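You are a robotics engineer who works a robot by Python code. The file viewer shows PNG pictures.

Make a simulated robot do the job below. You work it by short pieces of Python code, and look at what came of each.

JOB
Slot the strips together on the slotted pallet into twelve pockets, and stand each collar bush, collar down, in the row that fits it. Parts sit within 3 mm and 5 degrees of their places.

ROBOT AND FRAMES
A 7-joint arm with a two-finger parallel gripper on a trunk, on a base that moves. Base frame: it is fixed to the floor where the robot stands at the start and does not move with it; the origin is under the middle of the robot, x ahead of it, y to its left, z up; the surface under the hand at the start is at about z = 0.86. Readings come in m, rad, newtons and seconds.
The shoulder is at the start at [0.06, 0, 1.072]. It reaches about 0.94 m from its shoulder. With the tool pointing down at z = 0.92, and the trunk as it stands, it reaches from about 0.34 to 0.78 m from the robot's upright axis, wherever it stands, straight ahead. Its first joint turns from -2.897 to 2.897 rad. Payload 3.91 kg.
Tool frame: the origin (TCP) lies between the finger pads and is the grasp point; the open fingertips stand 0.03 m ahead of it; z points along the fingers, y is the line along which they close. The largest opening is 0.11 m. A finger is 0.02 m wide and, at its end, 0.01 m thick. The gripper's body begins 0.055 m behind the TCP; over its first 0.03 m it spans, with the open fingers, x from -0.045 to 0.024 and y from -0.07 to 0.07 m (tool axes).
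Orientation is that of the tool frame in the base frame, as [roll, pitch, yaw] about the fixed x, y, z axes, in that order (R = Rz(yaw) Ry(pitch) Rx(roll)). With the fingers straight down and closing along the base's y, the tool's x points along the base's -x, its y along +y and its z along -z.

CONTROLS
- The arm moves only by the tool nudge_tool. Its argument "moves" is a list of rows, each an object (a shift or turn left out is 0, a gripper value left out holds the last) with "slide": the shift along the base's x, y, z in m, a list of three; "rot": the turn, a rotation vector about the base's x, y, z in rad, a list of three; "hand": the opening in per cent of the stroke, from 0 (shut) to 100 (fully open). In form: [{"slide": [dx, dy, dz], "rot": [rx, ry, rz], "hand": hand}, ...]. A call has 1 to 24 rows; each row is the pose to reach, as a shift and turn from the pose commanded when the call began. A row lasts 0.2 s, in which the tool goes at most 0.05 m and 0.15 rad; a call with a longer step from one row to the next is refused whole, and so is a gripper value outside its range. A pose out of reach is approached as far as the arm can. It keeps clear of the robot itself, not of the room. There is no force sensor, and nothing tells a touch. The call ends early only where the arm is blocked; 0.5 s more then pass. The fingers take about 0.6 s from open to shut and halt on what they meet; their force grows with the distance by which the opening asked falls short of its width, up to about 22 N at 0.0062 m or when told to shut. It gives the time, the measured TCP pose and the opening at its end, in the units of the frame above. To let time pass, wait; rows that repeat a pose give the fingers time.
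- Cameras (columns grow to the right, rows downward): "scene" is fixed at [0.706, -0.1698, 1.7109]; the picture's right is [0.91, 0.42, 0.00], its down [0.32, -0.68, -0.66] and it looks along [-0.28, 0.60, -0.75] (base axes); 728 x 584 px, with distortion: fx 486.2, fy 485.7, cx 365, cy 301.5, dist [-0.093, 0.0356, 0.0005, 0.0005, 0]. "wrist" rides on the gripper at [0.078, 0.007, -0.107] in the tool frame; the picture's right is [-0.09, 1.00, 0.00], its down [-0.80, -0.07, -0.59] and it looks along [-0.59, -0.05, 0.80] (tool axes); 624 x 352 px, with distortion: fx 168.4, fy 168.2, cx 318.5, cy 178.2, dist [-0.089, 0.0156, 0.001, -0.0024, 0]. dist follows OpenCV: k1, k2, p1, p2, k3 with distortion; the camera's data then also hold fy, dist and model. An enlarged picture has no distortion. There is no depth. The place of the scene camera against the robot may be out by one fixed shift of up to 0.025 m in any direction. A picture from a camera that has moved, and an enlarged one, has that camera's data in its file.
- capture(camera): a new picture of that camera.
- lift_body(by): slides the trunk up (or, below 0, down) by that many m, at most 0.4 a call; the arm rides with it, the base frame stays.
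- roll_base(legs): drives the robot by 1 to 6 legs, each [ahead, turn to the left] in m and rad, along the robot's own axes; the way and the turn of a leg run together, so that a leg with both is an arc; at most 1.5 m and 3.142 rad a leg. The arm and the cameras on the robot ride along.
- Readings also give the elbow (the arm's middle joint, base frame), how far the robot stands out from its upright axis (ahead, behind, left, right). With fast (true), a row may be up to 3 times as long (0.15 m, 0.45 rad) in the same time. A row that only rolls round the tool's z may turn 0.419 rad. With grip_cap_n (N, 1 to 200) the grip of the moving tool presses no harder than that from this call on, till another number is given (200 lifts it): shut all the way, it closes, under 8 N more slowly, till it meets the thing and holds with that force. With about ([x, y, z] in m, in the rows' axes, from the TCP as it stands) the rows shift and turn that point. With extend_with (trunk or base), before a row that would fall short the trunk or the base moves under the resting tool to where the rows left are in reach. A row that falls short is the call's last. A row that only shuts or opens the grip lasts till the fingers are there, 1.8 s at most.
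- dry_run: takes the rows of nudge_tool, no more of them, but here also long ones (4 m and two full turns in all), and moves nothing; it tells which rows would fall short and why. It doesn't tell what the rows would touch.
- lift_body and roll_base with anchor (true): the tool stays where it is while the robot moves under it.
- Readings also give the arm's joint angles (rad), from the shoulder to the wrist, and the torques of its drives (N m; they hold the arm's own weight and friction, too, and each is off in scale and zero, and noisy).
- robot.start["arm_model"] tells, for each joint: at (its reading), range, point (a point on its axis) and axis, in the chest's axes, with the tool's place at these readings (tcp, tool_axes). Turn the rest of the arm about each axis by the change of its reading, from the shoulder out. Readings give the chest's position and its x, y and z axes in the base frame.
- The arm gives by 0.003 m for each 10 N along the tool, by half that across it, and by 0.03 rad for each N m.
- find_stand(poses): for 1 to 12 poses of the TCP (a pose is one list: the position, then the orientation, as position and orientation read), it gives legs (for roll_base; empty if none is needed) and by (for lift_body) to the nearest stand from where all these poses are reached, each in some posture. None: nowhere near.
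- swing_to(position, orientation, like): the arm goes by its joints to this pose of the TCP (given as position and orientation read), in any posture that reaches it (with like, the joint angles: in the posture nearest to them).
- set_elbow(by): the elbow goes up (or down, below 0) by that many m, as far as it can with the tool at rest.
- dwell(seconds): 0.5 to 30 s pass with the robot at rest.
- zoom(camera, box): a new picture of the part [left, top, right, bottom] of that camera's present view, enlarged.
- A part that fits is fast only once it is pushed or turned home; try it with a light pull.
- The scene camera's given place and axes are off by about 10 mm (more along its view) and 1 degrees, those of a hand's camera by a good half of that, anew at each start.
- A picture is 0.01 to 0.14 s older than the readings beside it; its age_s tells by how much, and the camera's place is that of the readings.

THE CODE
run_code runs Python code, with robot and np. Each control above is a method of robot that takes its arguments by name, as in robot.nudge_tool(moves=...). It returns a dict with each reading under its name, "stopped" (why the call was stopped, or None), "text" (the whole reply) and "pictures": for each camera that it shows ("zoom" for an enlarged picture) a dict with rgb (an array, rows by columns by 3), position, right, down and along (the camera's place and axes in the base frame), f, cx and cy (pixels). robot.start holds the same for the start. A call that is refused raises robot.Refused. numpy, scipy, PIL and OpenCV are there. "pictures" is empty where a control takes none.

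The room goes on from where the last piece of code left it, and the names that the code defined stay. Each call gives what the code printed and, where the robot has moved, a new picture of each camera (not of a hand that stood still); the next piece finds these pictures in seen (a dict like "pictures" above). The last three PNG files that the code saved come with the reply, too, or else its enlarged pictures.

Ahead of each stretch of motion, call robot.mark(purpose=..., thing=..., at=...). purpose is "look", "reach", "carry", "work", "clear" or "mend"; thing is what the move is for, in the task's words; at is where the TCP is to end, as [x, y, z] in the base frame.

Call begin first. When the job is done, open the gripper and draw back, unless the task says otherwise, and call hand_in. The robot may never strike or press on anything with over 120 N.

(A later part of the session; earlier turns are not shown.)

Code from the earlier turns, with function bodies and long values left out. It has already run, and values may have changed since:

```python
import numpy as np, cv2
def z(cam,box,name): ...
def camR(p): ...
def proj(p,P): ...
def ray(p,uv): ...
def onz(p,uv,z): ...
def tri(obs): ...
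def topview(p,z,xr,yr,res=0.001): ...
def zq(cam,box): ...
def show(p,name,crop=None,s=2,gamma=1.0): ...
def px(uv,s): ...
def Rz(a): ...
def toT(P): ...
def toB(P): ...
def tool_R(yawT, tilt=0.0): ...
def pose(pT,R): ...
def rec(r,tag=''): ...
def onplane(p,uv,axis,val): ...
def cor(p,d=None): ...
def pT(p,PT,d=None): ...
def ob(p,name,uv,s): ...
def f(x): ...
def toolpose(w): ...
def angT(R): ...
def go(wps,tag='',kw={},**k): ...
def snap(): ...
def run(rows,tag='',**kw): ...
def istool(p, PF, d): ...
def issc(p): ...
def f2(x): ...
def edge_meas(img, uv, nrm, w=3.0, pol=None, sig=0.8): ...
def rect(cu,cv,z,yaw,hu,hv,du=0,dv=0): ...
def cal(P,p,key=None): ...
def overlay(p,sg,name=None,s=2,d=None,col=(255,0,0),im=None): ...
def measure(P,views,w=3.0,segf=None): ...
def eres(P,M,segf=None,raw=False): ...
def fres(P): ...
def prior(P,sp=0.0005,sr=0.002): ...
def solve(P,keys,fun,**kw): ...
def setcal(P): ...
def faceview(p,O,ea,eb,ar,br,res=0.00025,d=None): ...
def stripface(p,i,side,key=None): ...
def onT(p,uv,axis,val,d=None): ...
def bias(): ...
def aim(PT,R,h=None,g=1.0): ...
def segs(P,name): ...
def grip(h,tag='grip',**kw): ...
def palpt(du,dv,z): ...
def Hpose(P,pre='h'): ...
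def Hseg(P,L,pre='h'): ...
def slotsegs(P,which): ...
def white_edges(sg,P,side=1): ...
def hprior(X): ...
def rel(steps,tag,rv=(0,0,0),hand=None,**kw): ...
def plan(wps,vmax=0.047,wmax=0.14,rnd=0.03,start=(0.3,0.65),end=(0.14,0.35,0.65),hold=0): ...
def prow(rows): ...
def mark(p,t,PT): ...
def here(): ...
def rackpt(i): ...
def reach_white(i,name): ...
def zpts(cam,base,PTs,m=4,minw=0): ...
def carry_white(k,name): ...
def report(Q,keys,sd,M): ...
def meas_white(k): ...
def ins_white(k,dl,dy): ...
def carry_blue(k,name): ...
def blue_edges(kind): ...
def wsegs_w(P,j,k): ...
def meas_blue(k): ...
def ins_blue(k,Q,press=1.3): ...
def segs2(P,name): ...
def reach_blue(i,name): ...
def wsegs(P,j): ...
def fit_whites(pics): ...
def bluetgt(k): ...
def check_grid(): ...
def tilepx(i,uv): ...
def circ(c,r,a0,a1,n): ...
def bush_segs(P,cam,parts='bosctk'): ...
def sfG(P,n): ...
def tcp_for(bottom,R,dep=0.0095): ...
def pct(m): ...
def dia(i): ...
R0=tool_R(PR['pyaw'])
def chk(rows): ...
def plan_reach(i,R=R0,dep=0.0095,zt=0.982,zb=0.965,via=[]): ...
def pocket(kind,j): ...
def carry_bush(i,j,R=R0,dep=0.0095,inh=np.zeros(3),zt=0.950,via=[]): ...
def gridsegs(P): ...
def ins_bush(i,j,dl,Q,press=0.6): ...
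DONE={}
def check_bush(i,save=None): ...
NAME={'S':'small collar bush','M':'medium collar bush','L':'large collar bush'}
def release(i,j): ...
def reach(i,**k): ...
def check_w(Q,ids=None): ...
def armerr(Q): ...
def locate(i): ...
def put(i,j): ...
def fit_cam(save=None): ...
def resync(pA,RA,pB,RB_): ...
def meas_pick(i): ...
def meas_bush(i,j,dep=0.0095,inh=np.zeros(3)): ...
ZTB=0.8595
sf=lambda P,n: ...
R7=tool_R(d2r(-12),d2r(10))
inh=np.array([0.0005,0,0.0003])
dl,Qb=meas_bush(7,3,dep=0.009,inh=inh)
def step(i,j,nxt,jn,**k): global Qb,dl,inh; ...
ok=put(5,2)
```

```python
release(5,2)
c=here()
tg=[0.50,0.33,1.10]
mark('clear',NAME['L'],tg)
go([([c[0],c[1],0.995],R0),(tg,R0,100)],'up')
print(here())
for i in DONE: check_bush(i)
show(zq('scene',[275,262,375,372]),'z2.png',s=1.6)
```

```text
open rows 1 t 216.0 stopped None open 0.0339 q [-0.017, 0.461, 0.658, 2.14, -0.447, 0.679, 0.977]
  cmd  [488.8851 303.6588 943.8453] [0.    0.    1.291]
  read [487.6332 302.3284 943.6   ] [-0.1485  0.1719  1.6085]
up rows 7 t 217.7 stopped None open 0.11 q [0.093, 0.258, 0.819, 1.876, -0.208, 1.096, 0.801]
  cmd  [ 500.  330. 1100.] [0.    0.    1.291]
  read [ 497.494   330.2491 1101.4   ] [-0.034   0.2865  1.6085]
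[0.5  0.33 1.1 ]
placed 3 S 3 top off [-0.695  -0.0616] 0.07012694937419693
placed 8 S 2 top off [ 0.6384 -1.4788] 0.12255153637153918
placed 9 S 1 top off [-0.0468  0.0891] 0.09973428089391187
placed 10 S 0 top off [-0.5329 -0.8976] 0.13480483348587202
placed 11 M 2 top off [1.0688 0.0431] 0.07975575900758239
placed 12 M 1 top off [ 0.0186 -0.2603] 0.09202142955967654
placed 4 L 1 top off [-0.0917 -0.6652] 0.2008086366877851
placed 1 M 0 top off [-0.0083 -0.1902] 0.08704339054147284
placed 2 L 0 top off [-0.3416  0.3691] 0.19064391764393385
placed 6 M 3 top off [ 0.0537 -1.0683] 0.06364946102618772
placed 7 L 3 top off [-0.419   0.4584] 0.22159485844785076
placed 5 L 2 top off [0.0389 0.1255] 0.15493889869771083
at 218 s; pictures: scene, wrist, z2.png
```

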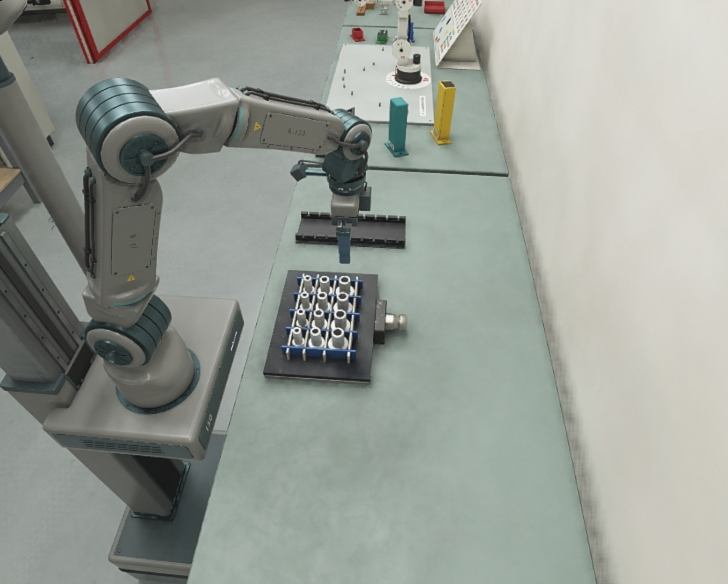

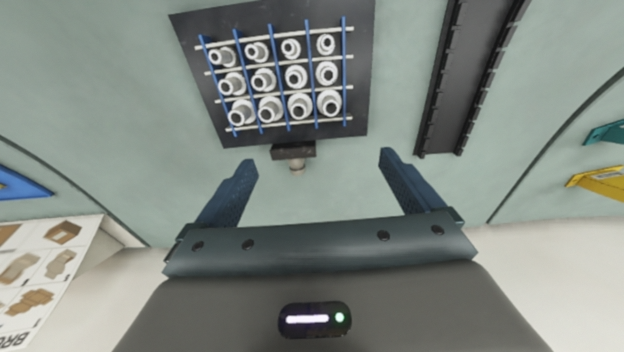

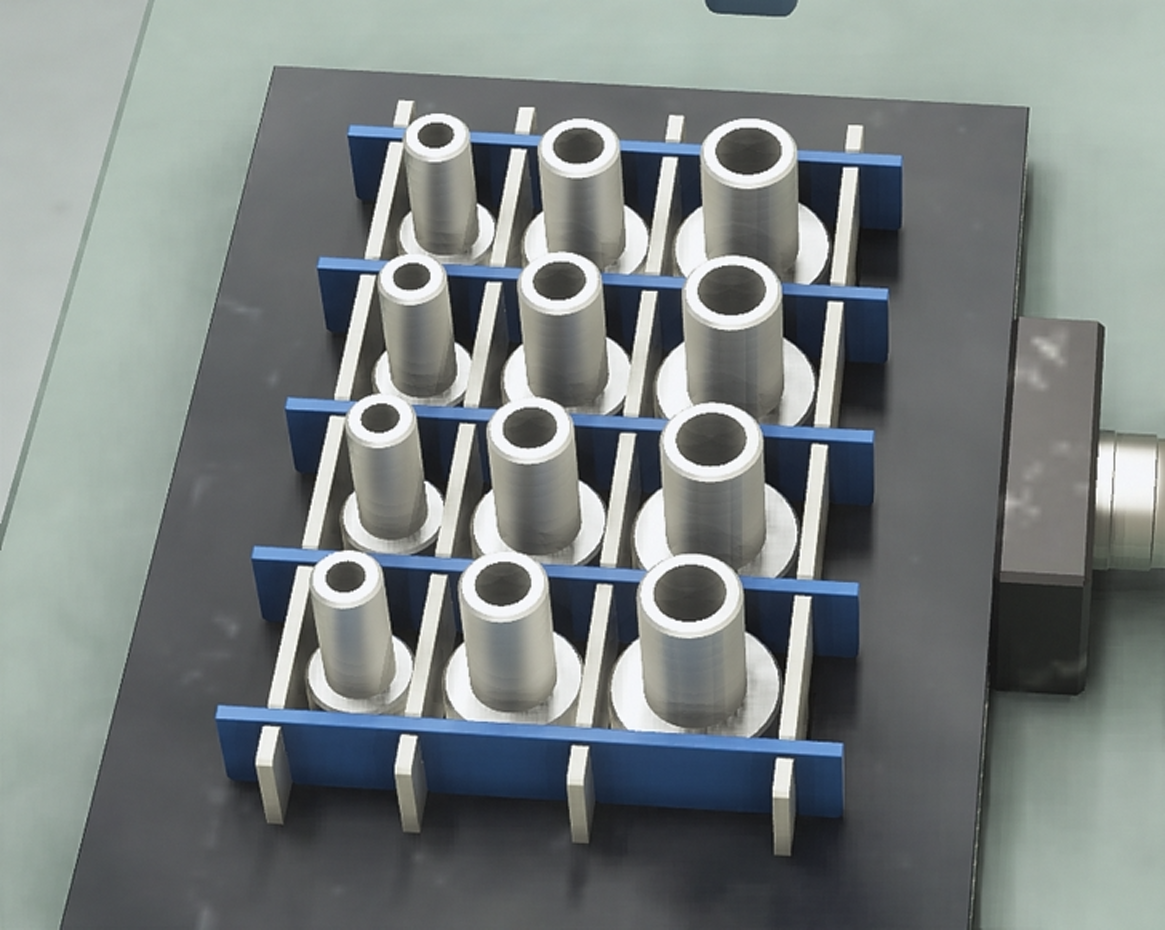

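```python
try:
    check_grid()
except Exception as e:
    print('err',e)
show(zq('wrist',[185,5,375,145]),'z1.png',s=1.4)
```

```text
0 off [-0.24    0.0438] 23.996570070624042 0.08473247681377011
1 off [-0.2608  0.0585] 24.118422547543226 0.1253714868037739
2 off [-0.2624  0.0725] 24.793719254273565 0.2020346170759716
3 off [-0.2964  0.0944] 25.144869011384927 0.2207036796523313
blue 0 [-0.1555  0.      0.2461] -2.22103575560999
blue -1 [0.0243 0.     0.1393] 2.626347012058393
blue -2 [-0.0801  0.      0.2863] -0.7611037101482621
blue 1 [-0.0791  0.      0.3506] -1.180796924979875
blue 2 [0.0623 0.     0.1108] -0.13973139357185038
at 218 s; pictures: z2.png, z1.png
```

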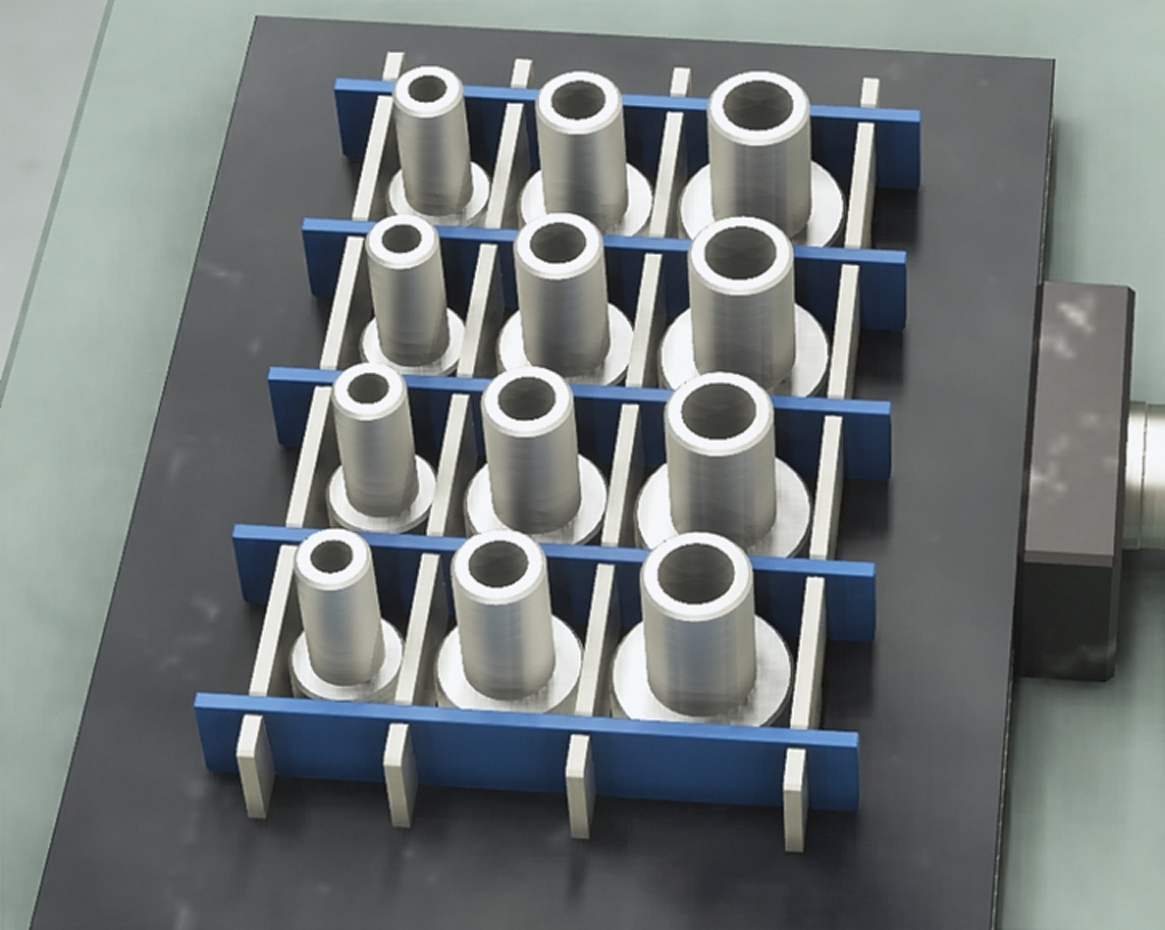

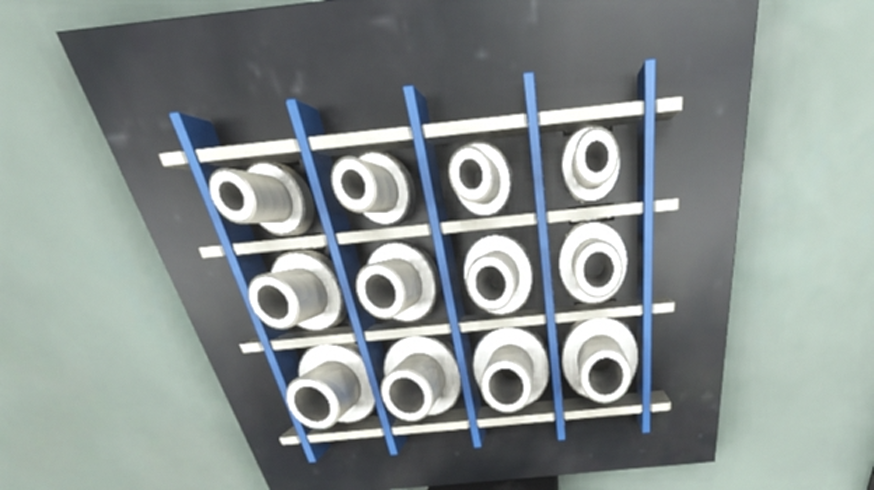

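Request:
hand_in()

```text
Handed in.
```

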